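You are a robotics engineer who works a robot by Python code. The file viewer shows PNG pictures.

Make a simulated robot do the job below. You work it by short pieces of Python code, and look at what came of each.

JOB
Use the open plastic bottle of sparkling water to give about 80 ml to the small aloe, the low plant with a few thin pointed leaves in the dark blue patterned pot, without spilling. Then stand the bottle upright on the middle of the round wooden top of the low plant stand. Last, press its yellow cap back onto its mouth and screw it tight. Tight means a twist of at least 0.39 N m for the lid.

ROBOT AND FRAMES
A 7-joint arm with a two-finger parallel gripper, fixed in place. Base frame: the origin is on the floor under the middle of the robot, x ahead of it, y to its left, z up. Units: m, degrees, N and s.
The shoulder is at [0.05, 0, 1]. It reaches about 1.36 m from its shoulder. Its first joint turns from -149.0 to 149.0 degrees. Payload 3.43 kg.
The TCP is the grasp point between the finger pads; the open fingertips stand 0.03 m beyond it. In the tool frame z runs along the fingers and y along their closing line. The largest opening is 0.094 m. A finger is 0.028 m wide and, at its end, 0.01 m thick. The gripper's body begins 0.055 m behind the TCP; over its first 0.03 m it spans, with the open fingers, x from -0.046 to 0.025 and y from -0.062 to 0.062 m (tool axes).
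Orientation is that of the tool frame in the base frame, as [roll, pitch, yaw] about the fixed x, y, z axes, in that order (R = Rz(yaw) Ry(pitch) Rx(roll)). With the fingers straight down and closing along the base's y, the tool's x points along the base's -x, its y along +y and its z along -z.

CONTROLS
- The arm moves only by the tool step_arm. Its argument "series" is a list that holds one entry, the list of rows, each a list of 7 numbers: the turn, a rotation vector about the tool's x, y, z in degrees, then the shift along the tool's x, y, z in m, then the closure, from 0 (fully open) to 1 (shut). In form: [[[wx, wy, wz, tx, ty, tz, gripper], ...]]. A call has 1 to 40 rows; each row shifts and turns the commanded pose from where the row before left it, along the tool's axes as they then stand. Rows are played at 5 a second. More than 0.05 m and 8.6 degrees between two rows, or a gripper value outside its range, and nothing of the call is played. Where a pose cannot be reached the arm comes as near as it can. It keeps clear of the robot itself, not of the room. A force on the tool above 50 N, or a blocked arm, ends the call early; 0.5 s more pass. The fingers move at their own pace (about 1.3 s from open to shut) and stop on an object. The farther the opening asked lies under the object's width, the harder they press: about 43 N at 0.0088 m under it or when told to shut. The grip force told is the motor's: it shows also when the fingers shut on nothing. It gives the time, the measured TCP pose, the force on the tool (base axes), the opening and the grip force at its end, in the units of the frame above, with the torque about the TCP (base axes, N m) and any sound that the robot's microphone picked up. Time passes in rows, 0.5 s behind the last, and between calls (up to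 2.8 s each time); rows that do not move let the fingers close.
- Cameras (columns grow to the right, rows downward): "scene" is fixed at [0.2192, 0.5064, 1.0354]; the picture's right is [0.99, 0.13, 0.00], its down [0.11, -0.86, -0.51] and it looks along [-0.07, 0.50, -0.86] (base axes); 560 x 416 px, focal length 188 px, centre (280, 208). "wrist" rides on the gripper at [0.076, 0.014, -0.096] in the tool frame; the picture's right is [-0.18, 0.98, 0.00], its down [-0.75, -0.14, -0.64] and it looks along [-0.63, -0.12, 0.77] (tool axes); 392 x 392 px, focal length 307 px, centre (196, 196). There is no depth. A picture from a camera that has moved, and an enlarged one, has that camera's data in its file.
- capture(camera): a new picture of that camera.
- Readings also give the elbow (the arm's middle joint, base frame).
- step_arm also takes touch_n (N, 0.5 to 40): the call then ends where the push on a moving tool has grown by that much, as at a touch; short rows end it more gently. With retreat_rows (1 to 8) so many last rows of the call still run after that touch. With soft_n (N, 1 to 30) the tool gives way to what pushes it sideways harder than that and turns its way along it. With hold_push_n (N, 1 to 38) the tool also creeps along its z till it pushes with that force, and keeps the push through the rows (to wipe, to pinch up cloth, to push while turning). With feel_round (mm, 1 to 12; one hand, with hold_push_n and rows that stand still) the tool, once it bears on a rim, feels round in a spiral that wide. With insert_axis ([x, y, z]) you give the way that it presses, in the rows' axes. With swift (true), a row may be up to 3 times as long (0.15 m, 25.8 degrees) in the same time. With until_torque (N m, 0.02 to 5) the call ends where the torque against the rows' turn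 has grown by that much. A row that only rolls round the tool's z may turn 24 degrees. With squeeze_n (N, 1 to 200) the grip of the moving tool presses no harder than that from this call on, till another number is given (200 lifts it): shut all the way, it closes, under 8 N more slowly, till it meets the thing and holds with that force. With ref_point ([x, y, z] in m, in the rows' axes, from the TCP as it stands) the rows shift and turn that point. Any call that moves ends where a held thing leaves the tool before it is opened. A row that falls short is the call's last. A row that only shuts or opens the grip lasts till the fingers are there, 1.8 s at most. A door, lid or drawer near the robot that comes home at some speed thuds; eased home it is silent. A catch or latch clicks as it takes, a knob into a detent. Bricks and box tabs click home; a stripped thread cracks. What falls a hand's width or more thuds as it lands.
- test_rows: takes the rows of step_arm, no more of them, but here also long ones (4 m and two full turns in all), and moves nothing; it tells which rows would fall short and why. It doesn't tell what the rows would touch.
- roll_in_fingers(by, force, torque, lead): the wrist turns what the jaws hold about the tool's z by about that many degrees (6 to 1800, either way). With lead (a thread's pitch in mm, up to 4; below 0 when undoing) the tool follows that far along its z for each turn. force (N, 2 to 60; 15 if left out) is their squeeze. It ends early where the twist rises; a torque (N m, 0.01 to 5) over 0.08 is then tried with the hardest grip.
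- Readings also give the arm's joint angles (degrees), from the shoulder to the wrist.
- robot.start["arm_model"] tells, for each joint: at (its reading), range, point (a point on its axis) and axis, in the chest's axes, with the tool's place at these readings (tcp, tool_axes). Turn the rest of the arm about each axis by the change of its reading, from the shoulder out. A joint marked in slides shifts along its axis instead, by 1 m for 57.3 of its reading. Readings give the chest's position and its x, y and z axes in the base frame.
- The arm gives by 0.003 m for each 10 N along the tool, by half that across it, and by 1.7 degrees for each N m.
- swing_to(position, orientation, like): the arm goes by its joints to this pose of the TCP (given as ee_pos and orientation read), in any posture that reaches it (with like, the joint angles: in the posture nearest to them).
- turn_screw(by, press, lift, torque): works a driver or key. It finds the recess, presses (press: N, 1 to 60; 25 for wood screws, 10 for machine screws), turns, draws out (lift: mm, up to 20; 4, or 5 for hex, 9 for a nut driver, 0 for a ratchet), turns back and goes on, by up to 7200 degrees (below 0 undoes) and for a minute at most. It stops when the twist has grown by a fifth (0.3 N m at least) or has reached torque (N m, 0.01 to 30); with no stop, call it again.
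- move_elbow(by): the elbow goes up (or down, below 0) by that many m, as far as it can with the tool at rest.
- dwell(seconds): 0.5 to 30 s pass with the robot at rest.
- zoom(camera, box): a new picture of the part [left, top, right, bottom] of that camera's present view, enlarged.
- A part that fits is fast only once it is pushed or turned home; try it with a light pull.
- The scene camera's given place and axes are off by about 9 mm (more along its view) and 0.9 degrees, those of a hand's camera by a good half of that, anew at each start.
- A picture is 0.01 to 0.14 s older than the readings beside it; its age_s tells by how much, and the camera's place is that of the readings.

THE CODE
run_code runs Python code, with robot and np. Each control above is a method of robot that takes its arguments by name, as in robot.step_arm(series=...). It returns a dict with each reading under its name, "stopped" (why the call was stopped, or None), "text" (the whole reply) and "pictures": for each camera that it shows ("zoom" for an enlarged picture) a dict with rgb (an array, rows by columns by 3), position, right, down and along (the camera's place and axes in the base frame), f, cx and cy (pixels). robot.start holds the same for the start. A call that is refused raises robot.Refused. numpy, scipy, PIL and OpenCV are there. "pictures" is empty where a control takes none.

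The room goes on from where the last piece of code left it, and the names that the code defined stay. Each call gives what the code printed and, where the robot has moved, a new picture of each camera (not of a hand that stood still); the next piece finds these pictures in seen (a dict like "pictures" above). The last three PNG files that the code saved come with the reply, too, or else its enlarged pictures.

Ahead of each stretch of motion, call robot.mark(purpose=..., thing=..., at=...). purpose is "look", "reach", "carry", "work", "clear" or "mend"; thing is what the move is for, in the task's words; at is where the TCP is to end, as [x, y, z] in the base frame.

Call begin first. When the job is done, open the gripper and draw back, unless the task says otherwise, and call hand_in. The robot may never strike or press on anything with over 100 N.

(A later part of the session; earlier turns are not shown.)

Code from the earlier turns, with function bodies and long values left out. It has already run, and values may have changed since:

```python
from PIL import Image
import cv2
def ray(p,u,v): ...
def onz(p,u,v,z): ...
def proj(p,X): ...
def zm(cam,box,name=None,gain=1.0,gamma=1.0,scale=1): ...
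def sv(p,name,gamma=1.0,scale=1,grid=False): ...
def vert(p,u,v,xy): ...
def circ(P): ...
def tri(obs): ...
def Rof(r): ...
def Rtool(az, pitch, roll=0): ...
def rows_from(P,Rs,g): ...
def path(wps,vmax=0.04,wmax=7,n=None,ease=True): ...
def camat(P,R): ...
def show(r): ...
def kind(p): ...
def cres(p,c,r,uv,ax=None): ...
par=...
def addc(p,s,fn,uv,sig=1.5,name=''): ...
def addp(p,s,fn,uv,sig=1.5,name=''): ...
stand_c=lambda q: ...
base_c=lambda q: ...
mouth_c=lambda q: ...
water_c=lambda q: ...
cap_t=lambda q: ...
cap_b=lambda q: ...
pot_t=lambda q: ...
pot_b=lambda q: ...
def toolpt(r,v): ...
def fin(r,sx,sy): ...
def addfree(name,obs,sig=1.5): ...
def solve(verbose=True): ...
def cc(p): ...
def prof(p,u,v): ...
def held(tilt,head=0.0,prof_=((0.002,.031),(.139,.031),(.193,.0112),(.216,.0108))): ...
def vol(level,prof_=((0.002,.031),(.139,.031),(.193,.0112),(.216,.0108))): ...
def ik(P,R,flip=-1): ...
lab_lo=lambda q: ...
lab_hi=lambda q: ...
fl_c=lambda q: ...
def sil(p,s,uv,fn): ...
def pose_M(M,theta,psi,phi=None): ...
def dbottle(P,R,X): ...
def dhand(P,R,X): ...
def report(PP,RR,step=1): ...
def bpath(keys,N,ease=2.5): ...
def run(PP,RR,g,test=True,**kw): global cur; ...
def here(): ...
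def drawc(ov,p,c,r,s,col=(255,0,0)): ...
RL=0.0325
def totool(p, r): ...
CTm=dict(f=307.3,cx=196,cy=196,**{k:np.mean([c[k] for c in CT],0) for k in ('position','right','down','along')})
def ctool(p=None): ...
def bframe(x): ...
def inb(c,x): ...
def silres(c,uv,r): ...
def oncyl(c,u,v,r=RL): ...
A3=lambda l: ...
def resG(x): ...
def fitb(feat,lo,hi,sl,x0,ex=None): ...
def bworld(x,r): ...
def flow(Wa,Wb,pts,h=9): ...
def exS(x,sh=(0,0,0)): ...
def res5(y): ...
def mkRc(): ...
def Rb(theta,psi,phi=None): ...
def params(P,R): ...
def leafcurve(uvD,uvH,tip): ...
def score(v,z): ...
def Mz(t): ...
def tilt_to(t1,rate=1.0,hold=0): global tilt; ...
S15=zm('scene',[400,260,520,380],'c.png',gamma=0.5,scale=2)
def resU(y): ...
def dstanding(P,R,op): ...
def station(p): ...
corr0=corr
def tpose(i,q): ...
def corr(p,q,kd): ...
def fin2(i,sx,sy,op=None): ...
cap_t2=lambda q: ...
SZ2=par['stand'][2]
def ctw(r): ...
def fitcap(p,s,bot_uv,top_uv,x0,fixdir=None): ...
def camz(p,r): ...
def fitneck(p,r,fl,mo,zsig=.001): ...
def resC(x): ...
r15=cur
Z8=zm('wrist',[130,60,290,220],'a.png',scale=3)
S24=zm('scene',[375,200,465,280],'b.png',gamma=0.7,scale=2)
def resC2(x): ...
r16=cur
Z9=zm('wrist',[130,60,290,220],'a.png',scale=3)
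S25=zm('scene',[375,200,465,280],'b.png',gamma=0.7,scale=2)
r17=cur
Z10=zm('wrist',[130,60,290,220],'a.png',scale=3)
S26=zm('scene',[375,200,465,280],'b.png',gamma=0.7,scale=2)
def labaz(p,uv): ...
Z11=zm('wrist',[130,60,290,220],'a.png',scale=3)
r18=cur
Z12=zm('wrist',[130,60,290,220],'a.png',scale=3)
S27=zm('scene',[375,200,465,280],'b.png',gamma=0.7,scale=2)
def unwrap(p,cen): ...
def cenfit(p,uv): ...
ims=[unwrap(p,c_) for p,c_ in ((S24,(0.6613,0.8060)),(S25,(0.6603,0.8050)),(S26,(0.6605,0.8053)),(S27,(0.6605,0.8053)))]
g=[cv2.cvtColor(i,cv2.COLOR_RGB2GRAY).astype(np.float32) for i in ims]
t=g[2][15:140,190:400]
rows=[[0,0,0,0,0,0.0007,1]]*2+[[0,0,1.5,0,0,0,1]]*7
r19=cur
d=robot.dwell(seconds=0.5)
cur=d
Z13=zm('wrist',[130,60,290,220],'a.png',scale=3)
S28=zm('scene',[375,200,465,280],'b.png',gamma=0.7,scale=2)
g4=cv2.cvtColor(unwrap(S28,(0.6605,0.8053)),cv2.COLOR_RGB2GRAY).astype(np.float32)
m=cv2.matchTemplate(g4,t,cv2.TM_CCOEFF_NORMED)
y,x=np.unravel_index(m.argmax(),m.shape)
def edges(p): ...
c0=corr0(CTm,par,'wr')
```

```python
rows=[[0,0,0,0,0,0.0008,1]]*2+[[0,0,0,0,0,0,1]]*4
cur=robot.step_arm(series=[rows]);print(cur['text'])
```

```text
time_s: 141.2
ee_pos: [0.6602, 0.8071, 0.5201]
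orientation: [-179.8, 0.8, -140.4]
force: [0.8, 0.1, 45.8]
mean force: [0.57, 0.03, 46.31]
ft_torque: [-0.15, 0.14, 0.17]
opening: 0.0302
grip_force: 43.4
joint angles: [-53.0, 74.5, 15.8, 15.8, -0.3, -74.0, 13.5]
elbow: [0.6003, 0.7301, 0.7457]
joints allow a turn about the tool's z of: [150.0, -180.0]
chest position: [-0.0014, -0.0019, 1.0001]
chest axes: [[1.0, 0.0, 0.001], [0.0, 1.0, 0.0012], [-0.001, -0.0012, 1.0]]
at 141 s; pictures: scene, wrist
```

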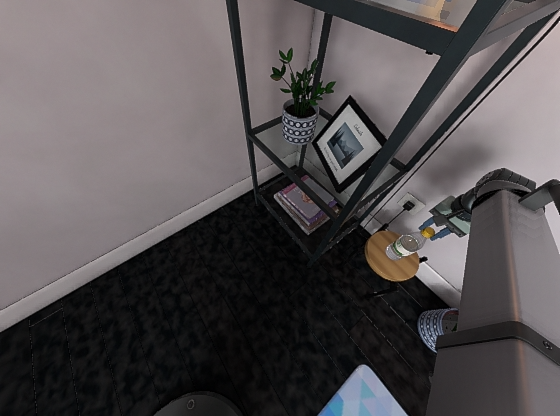

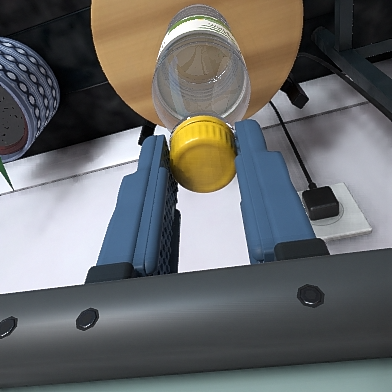

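```python
rows=[[0,0,0.5,0,0,0.0008,1],[0,0,1.5,0,0,0.0007,1]]+[[0,0,1.5,0,0,0,1]]*4
cur=robot.step_arm(series=[rows]);print(cur['text']);r20=cur
Z14=zm('wrist',[130,60,290,220],'a.png',scale=3)
S30=zm('scene',[375,200,465,280],'b.png',gamma=0.7,scale=2)
```

```text
time_s: 142.7
ee_pos: [0.6617, 0.8075, 0.5177]
orientation: [-179.7, 0.6, -147.9]
force: [1.0, 0.4, 44.2]
ft_torque: [-0.04, 0.02, 0.45]
opening: 0.0306
grip_force: 42.4
joint angles: [-53.0, 74.3, 15.8, 15.8, -0.5, -74.0, 21.0]
elbow: [0.6014, 0.7319, 0.7419]
joints allow a turn about the tool's z of: [150.0, -190.0]
chest position: [-0.0014, -0.0019, 1.0001]
chest axes: [[1.0, 0.0, 0.001], [0.0, 1.0, 0.0012], [-0.001, -0.0012, 1.0]]
at 143 s; pictures: scene, wrist, a.png, b.png
```

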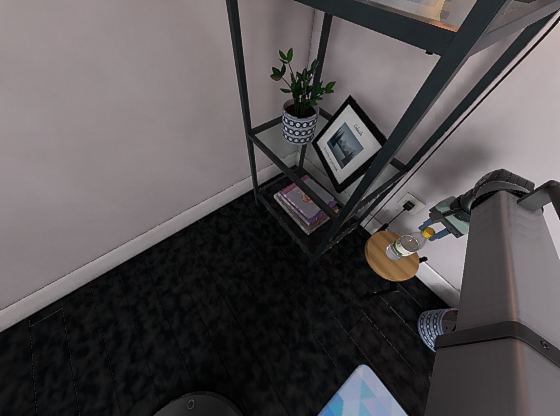

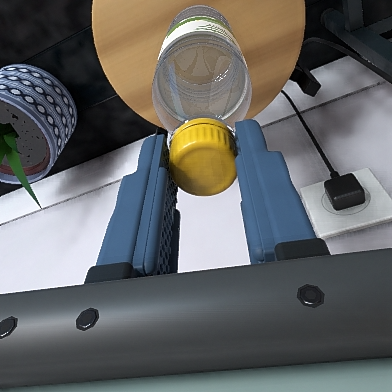

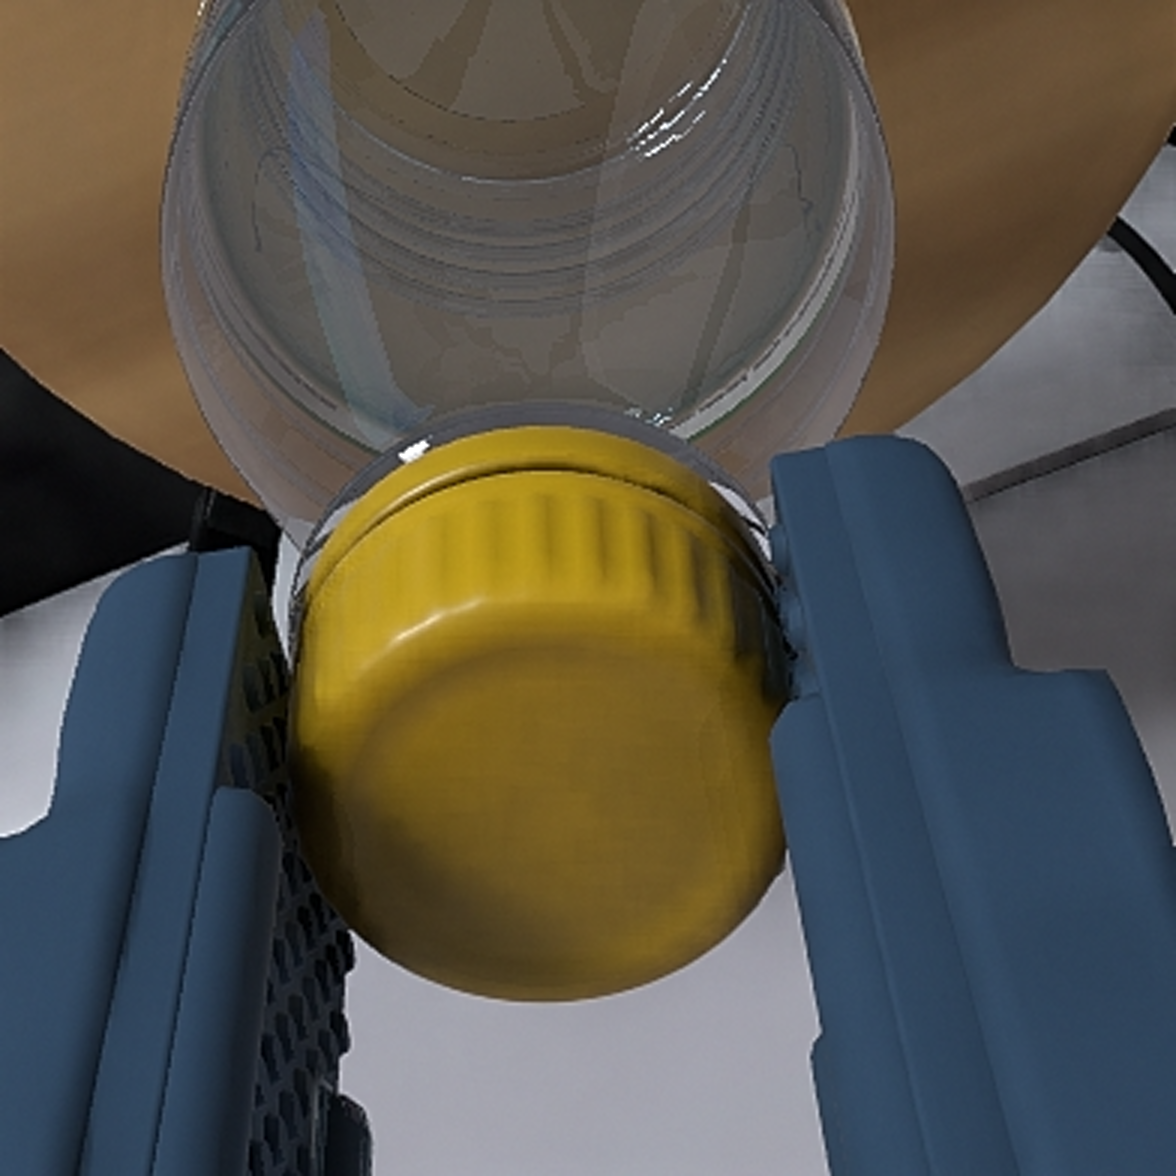

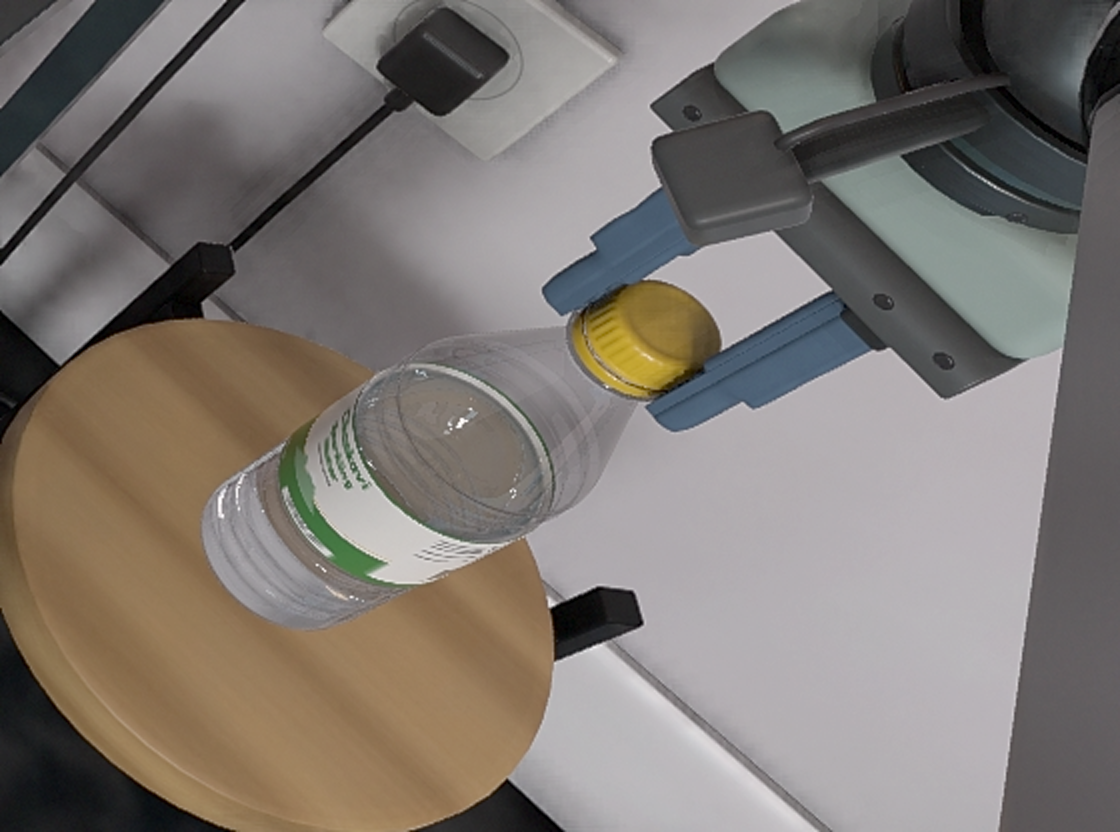

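```python
robot.mark(purpose='clear',thing='yellow cap',at=[0.58,0.70,0.66])
cur=robot.step_arm(series=[[[0,0,0,0,0,0,1]]*7],hold_push_n=1.5);print(cur['text'])
assert abs(cur['force'][2])<6
cur=robot.step_arm(series=[[[0,0,0,0,0,0,0.35]]]);show(cur)
assert cur['opening']>0.05
P0,R0=here()
PP,RR=path([(P0,R0),(P0+[0,0,.055],R0),(np.array([0.57,0.70,0.64]),Rtool(42,76))],vmax=0.03)
print([min(dstanding(P,R,.06)) for P,R in zip(PP,RR)])
run(PP,RR,[0.35]+[0]*(len(PP)-2))
WF=robot.capture(camera='wrist')['pictures']['wrist'];sv(WF,'a.png',0.9,3)
S31=zm('scene',[360,205,460,295],'b.png',gamma=0.7,scale=2)
```

```text
time_s: 144.3
ee_pos: [0.6613, 0.8071, 0.518]
orientation: [-179.4, 0.5, -148.9]
force: [0.4, -0.2, 0.5]
mean force: [1.49, 0.19, 10.9]
ft_torque: [0.01, -0.15, 0.04]
opening: 0.0306
grip_force: 42.5
joint angles: [-53.0, 74.4, 15.7, 15.8, -0.8, -74.2, 22.0]
elbow: [0.6003, 0.7305, 0.7472]
joints allow a turn about the tool's z of: [150.0, -190.0]
chest position: [0.0, 0.0008, 1.0003]
chest axes: [[1.0, 0.0, 0.0], [0.0, 1.0, 0.0], [0.0, 0.0, 1.0]]
{'stopped': None, 'time_s': 145.3, 'ee_pos': [0.6605, 0.8061, 0.5184], 'orientation': [-179.4, 0.5, -148.9], 'force': [-0.2, 0.8, 0.2], 'ft_torque': [-0.01, 0.01, 0.03], 'opening': 0.0613, 'grip_force': 0.1, 'joint angles': [-53.0, 74.4, 15.7, 15.8, -0.8, -74.2, 22.1]}
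[0.014, 0.015, 0.022, 0.043, 0.059, 0.076, 0.092, 0.11, 0.133, 0.149, 0.155]
{'stopped': None, 'time_s': 147.8, 'ee_pos': [0.5726, 0.6968, 0.6388], 'orientation': [179.5, 14.0, -137.9], 'force': [0.3, -0.6, -0.7], 'ft_torque': [0.04, -0.03, 0.0], 'opening': 0.0941, 'grip_force': 0.1, 'joint angles': [-53.7, 78.6, 9.7, 9.8, -2.7, -64.8, 12.4]}
err [ 0.0026 -0.0032 -0.0012] [0.3603 0.3249 0.221 ]
at 148 s; pictures: scene, wrist, a.png, b.png
```

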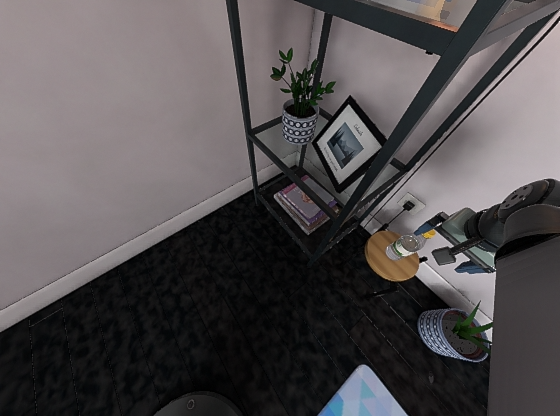

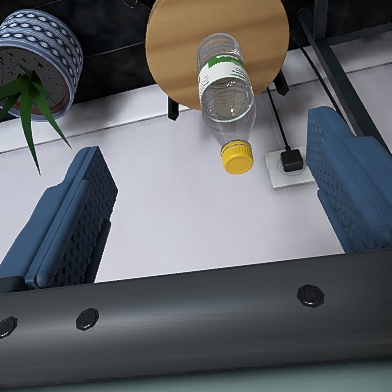

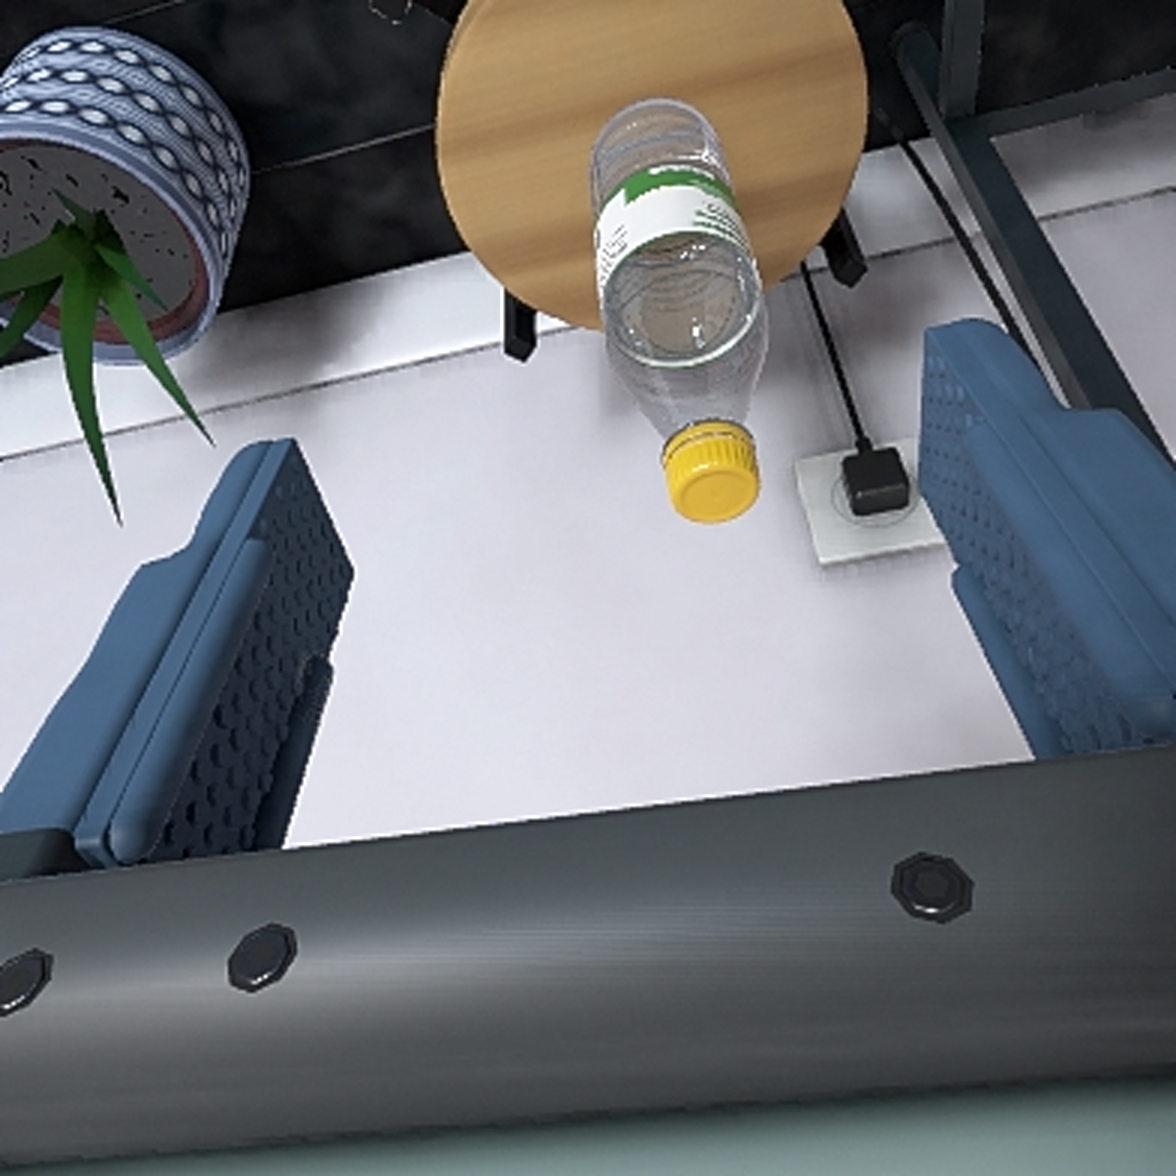

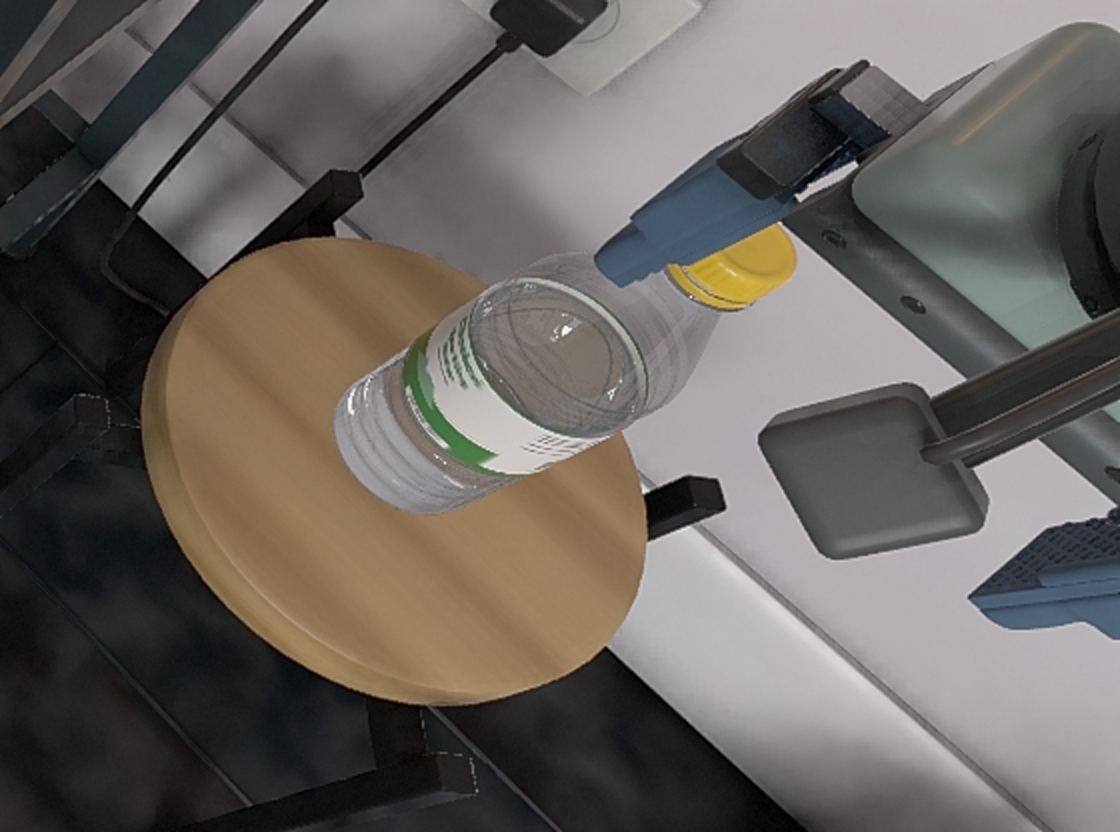

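```python
Z15=zm('wrist',[175,55,295,180],'a.png',scale=3)
S32=zm('scene',[385,295,505,400],'b.png',gamma=0.5,scale=2)
S33=zm('scene',[412,362,452,396],'c.png',gamma=0.5,scale=1)
p=cc(S15);print([onz(p,u/2,v/2,0).round(3) for u,v in [(342,815),(378,815),(358,772),(358,830)]])
```

```text
[array([0.885, 0.394, 0.   ]), array([0.907, 0.397, 0.   ]), array([0.901, 0.416, 0.   ]), array([0.893, 0.389, 0.   ])]
at 148 s; pictures: a.png, b.png, c.png
```

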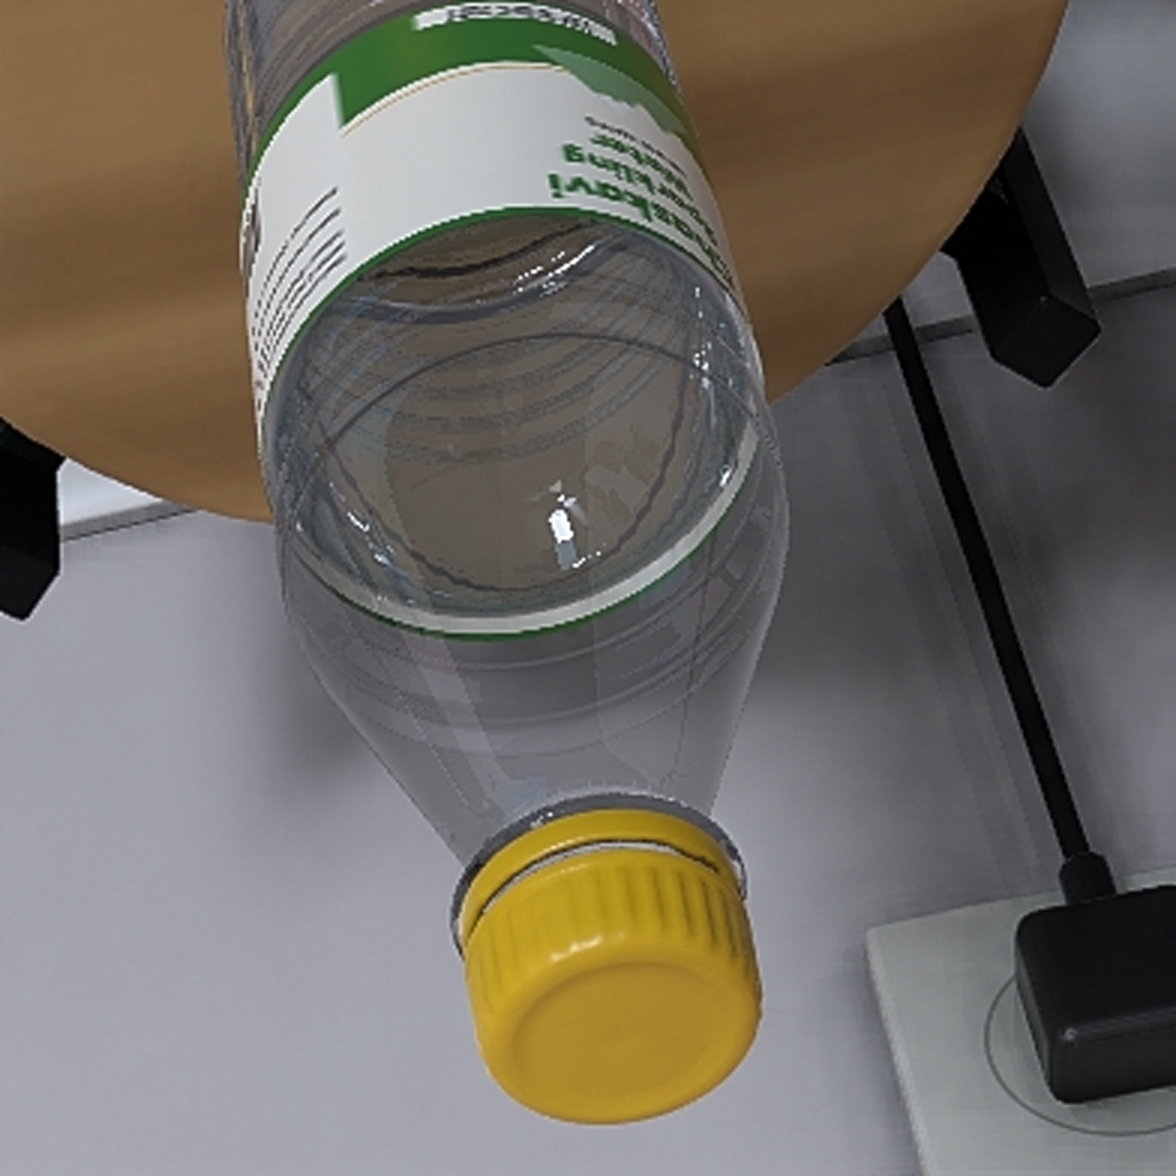

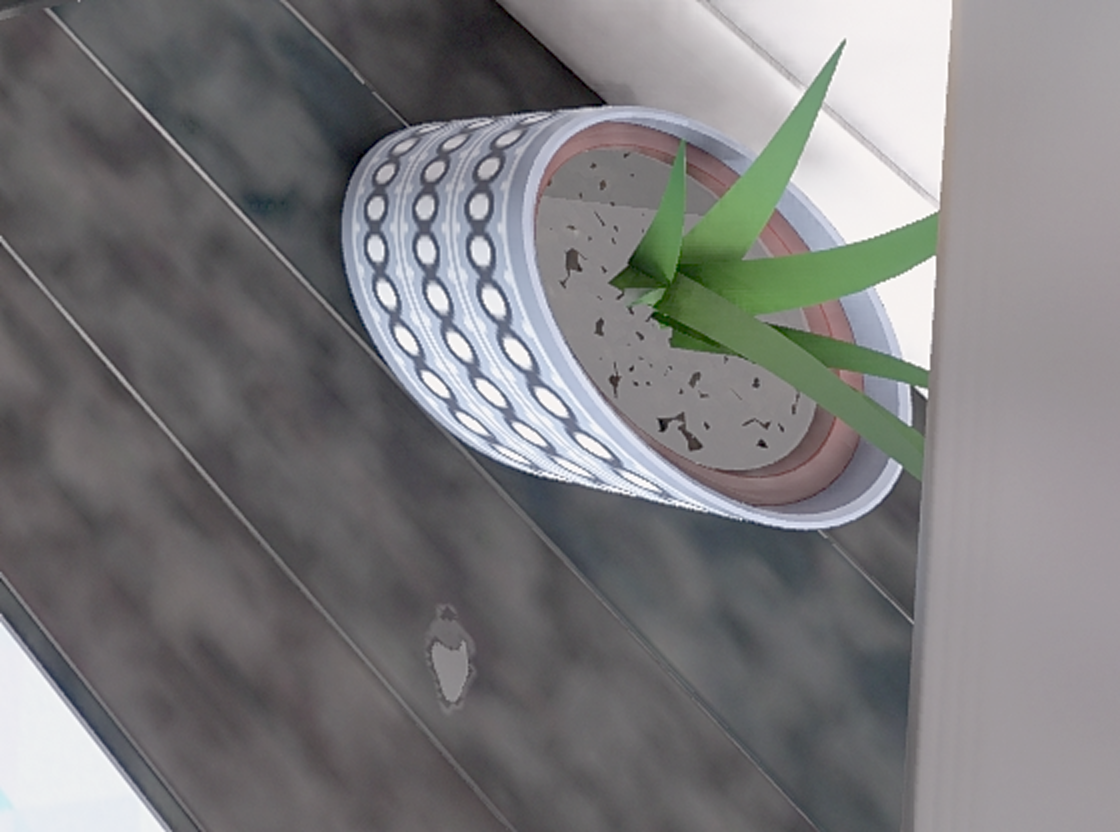

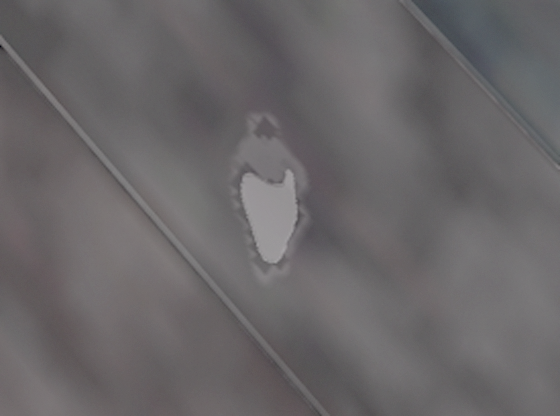

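Request:
hand_in()

```text
Handed in.
```

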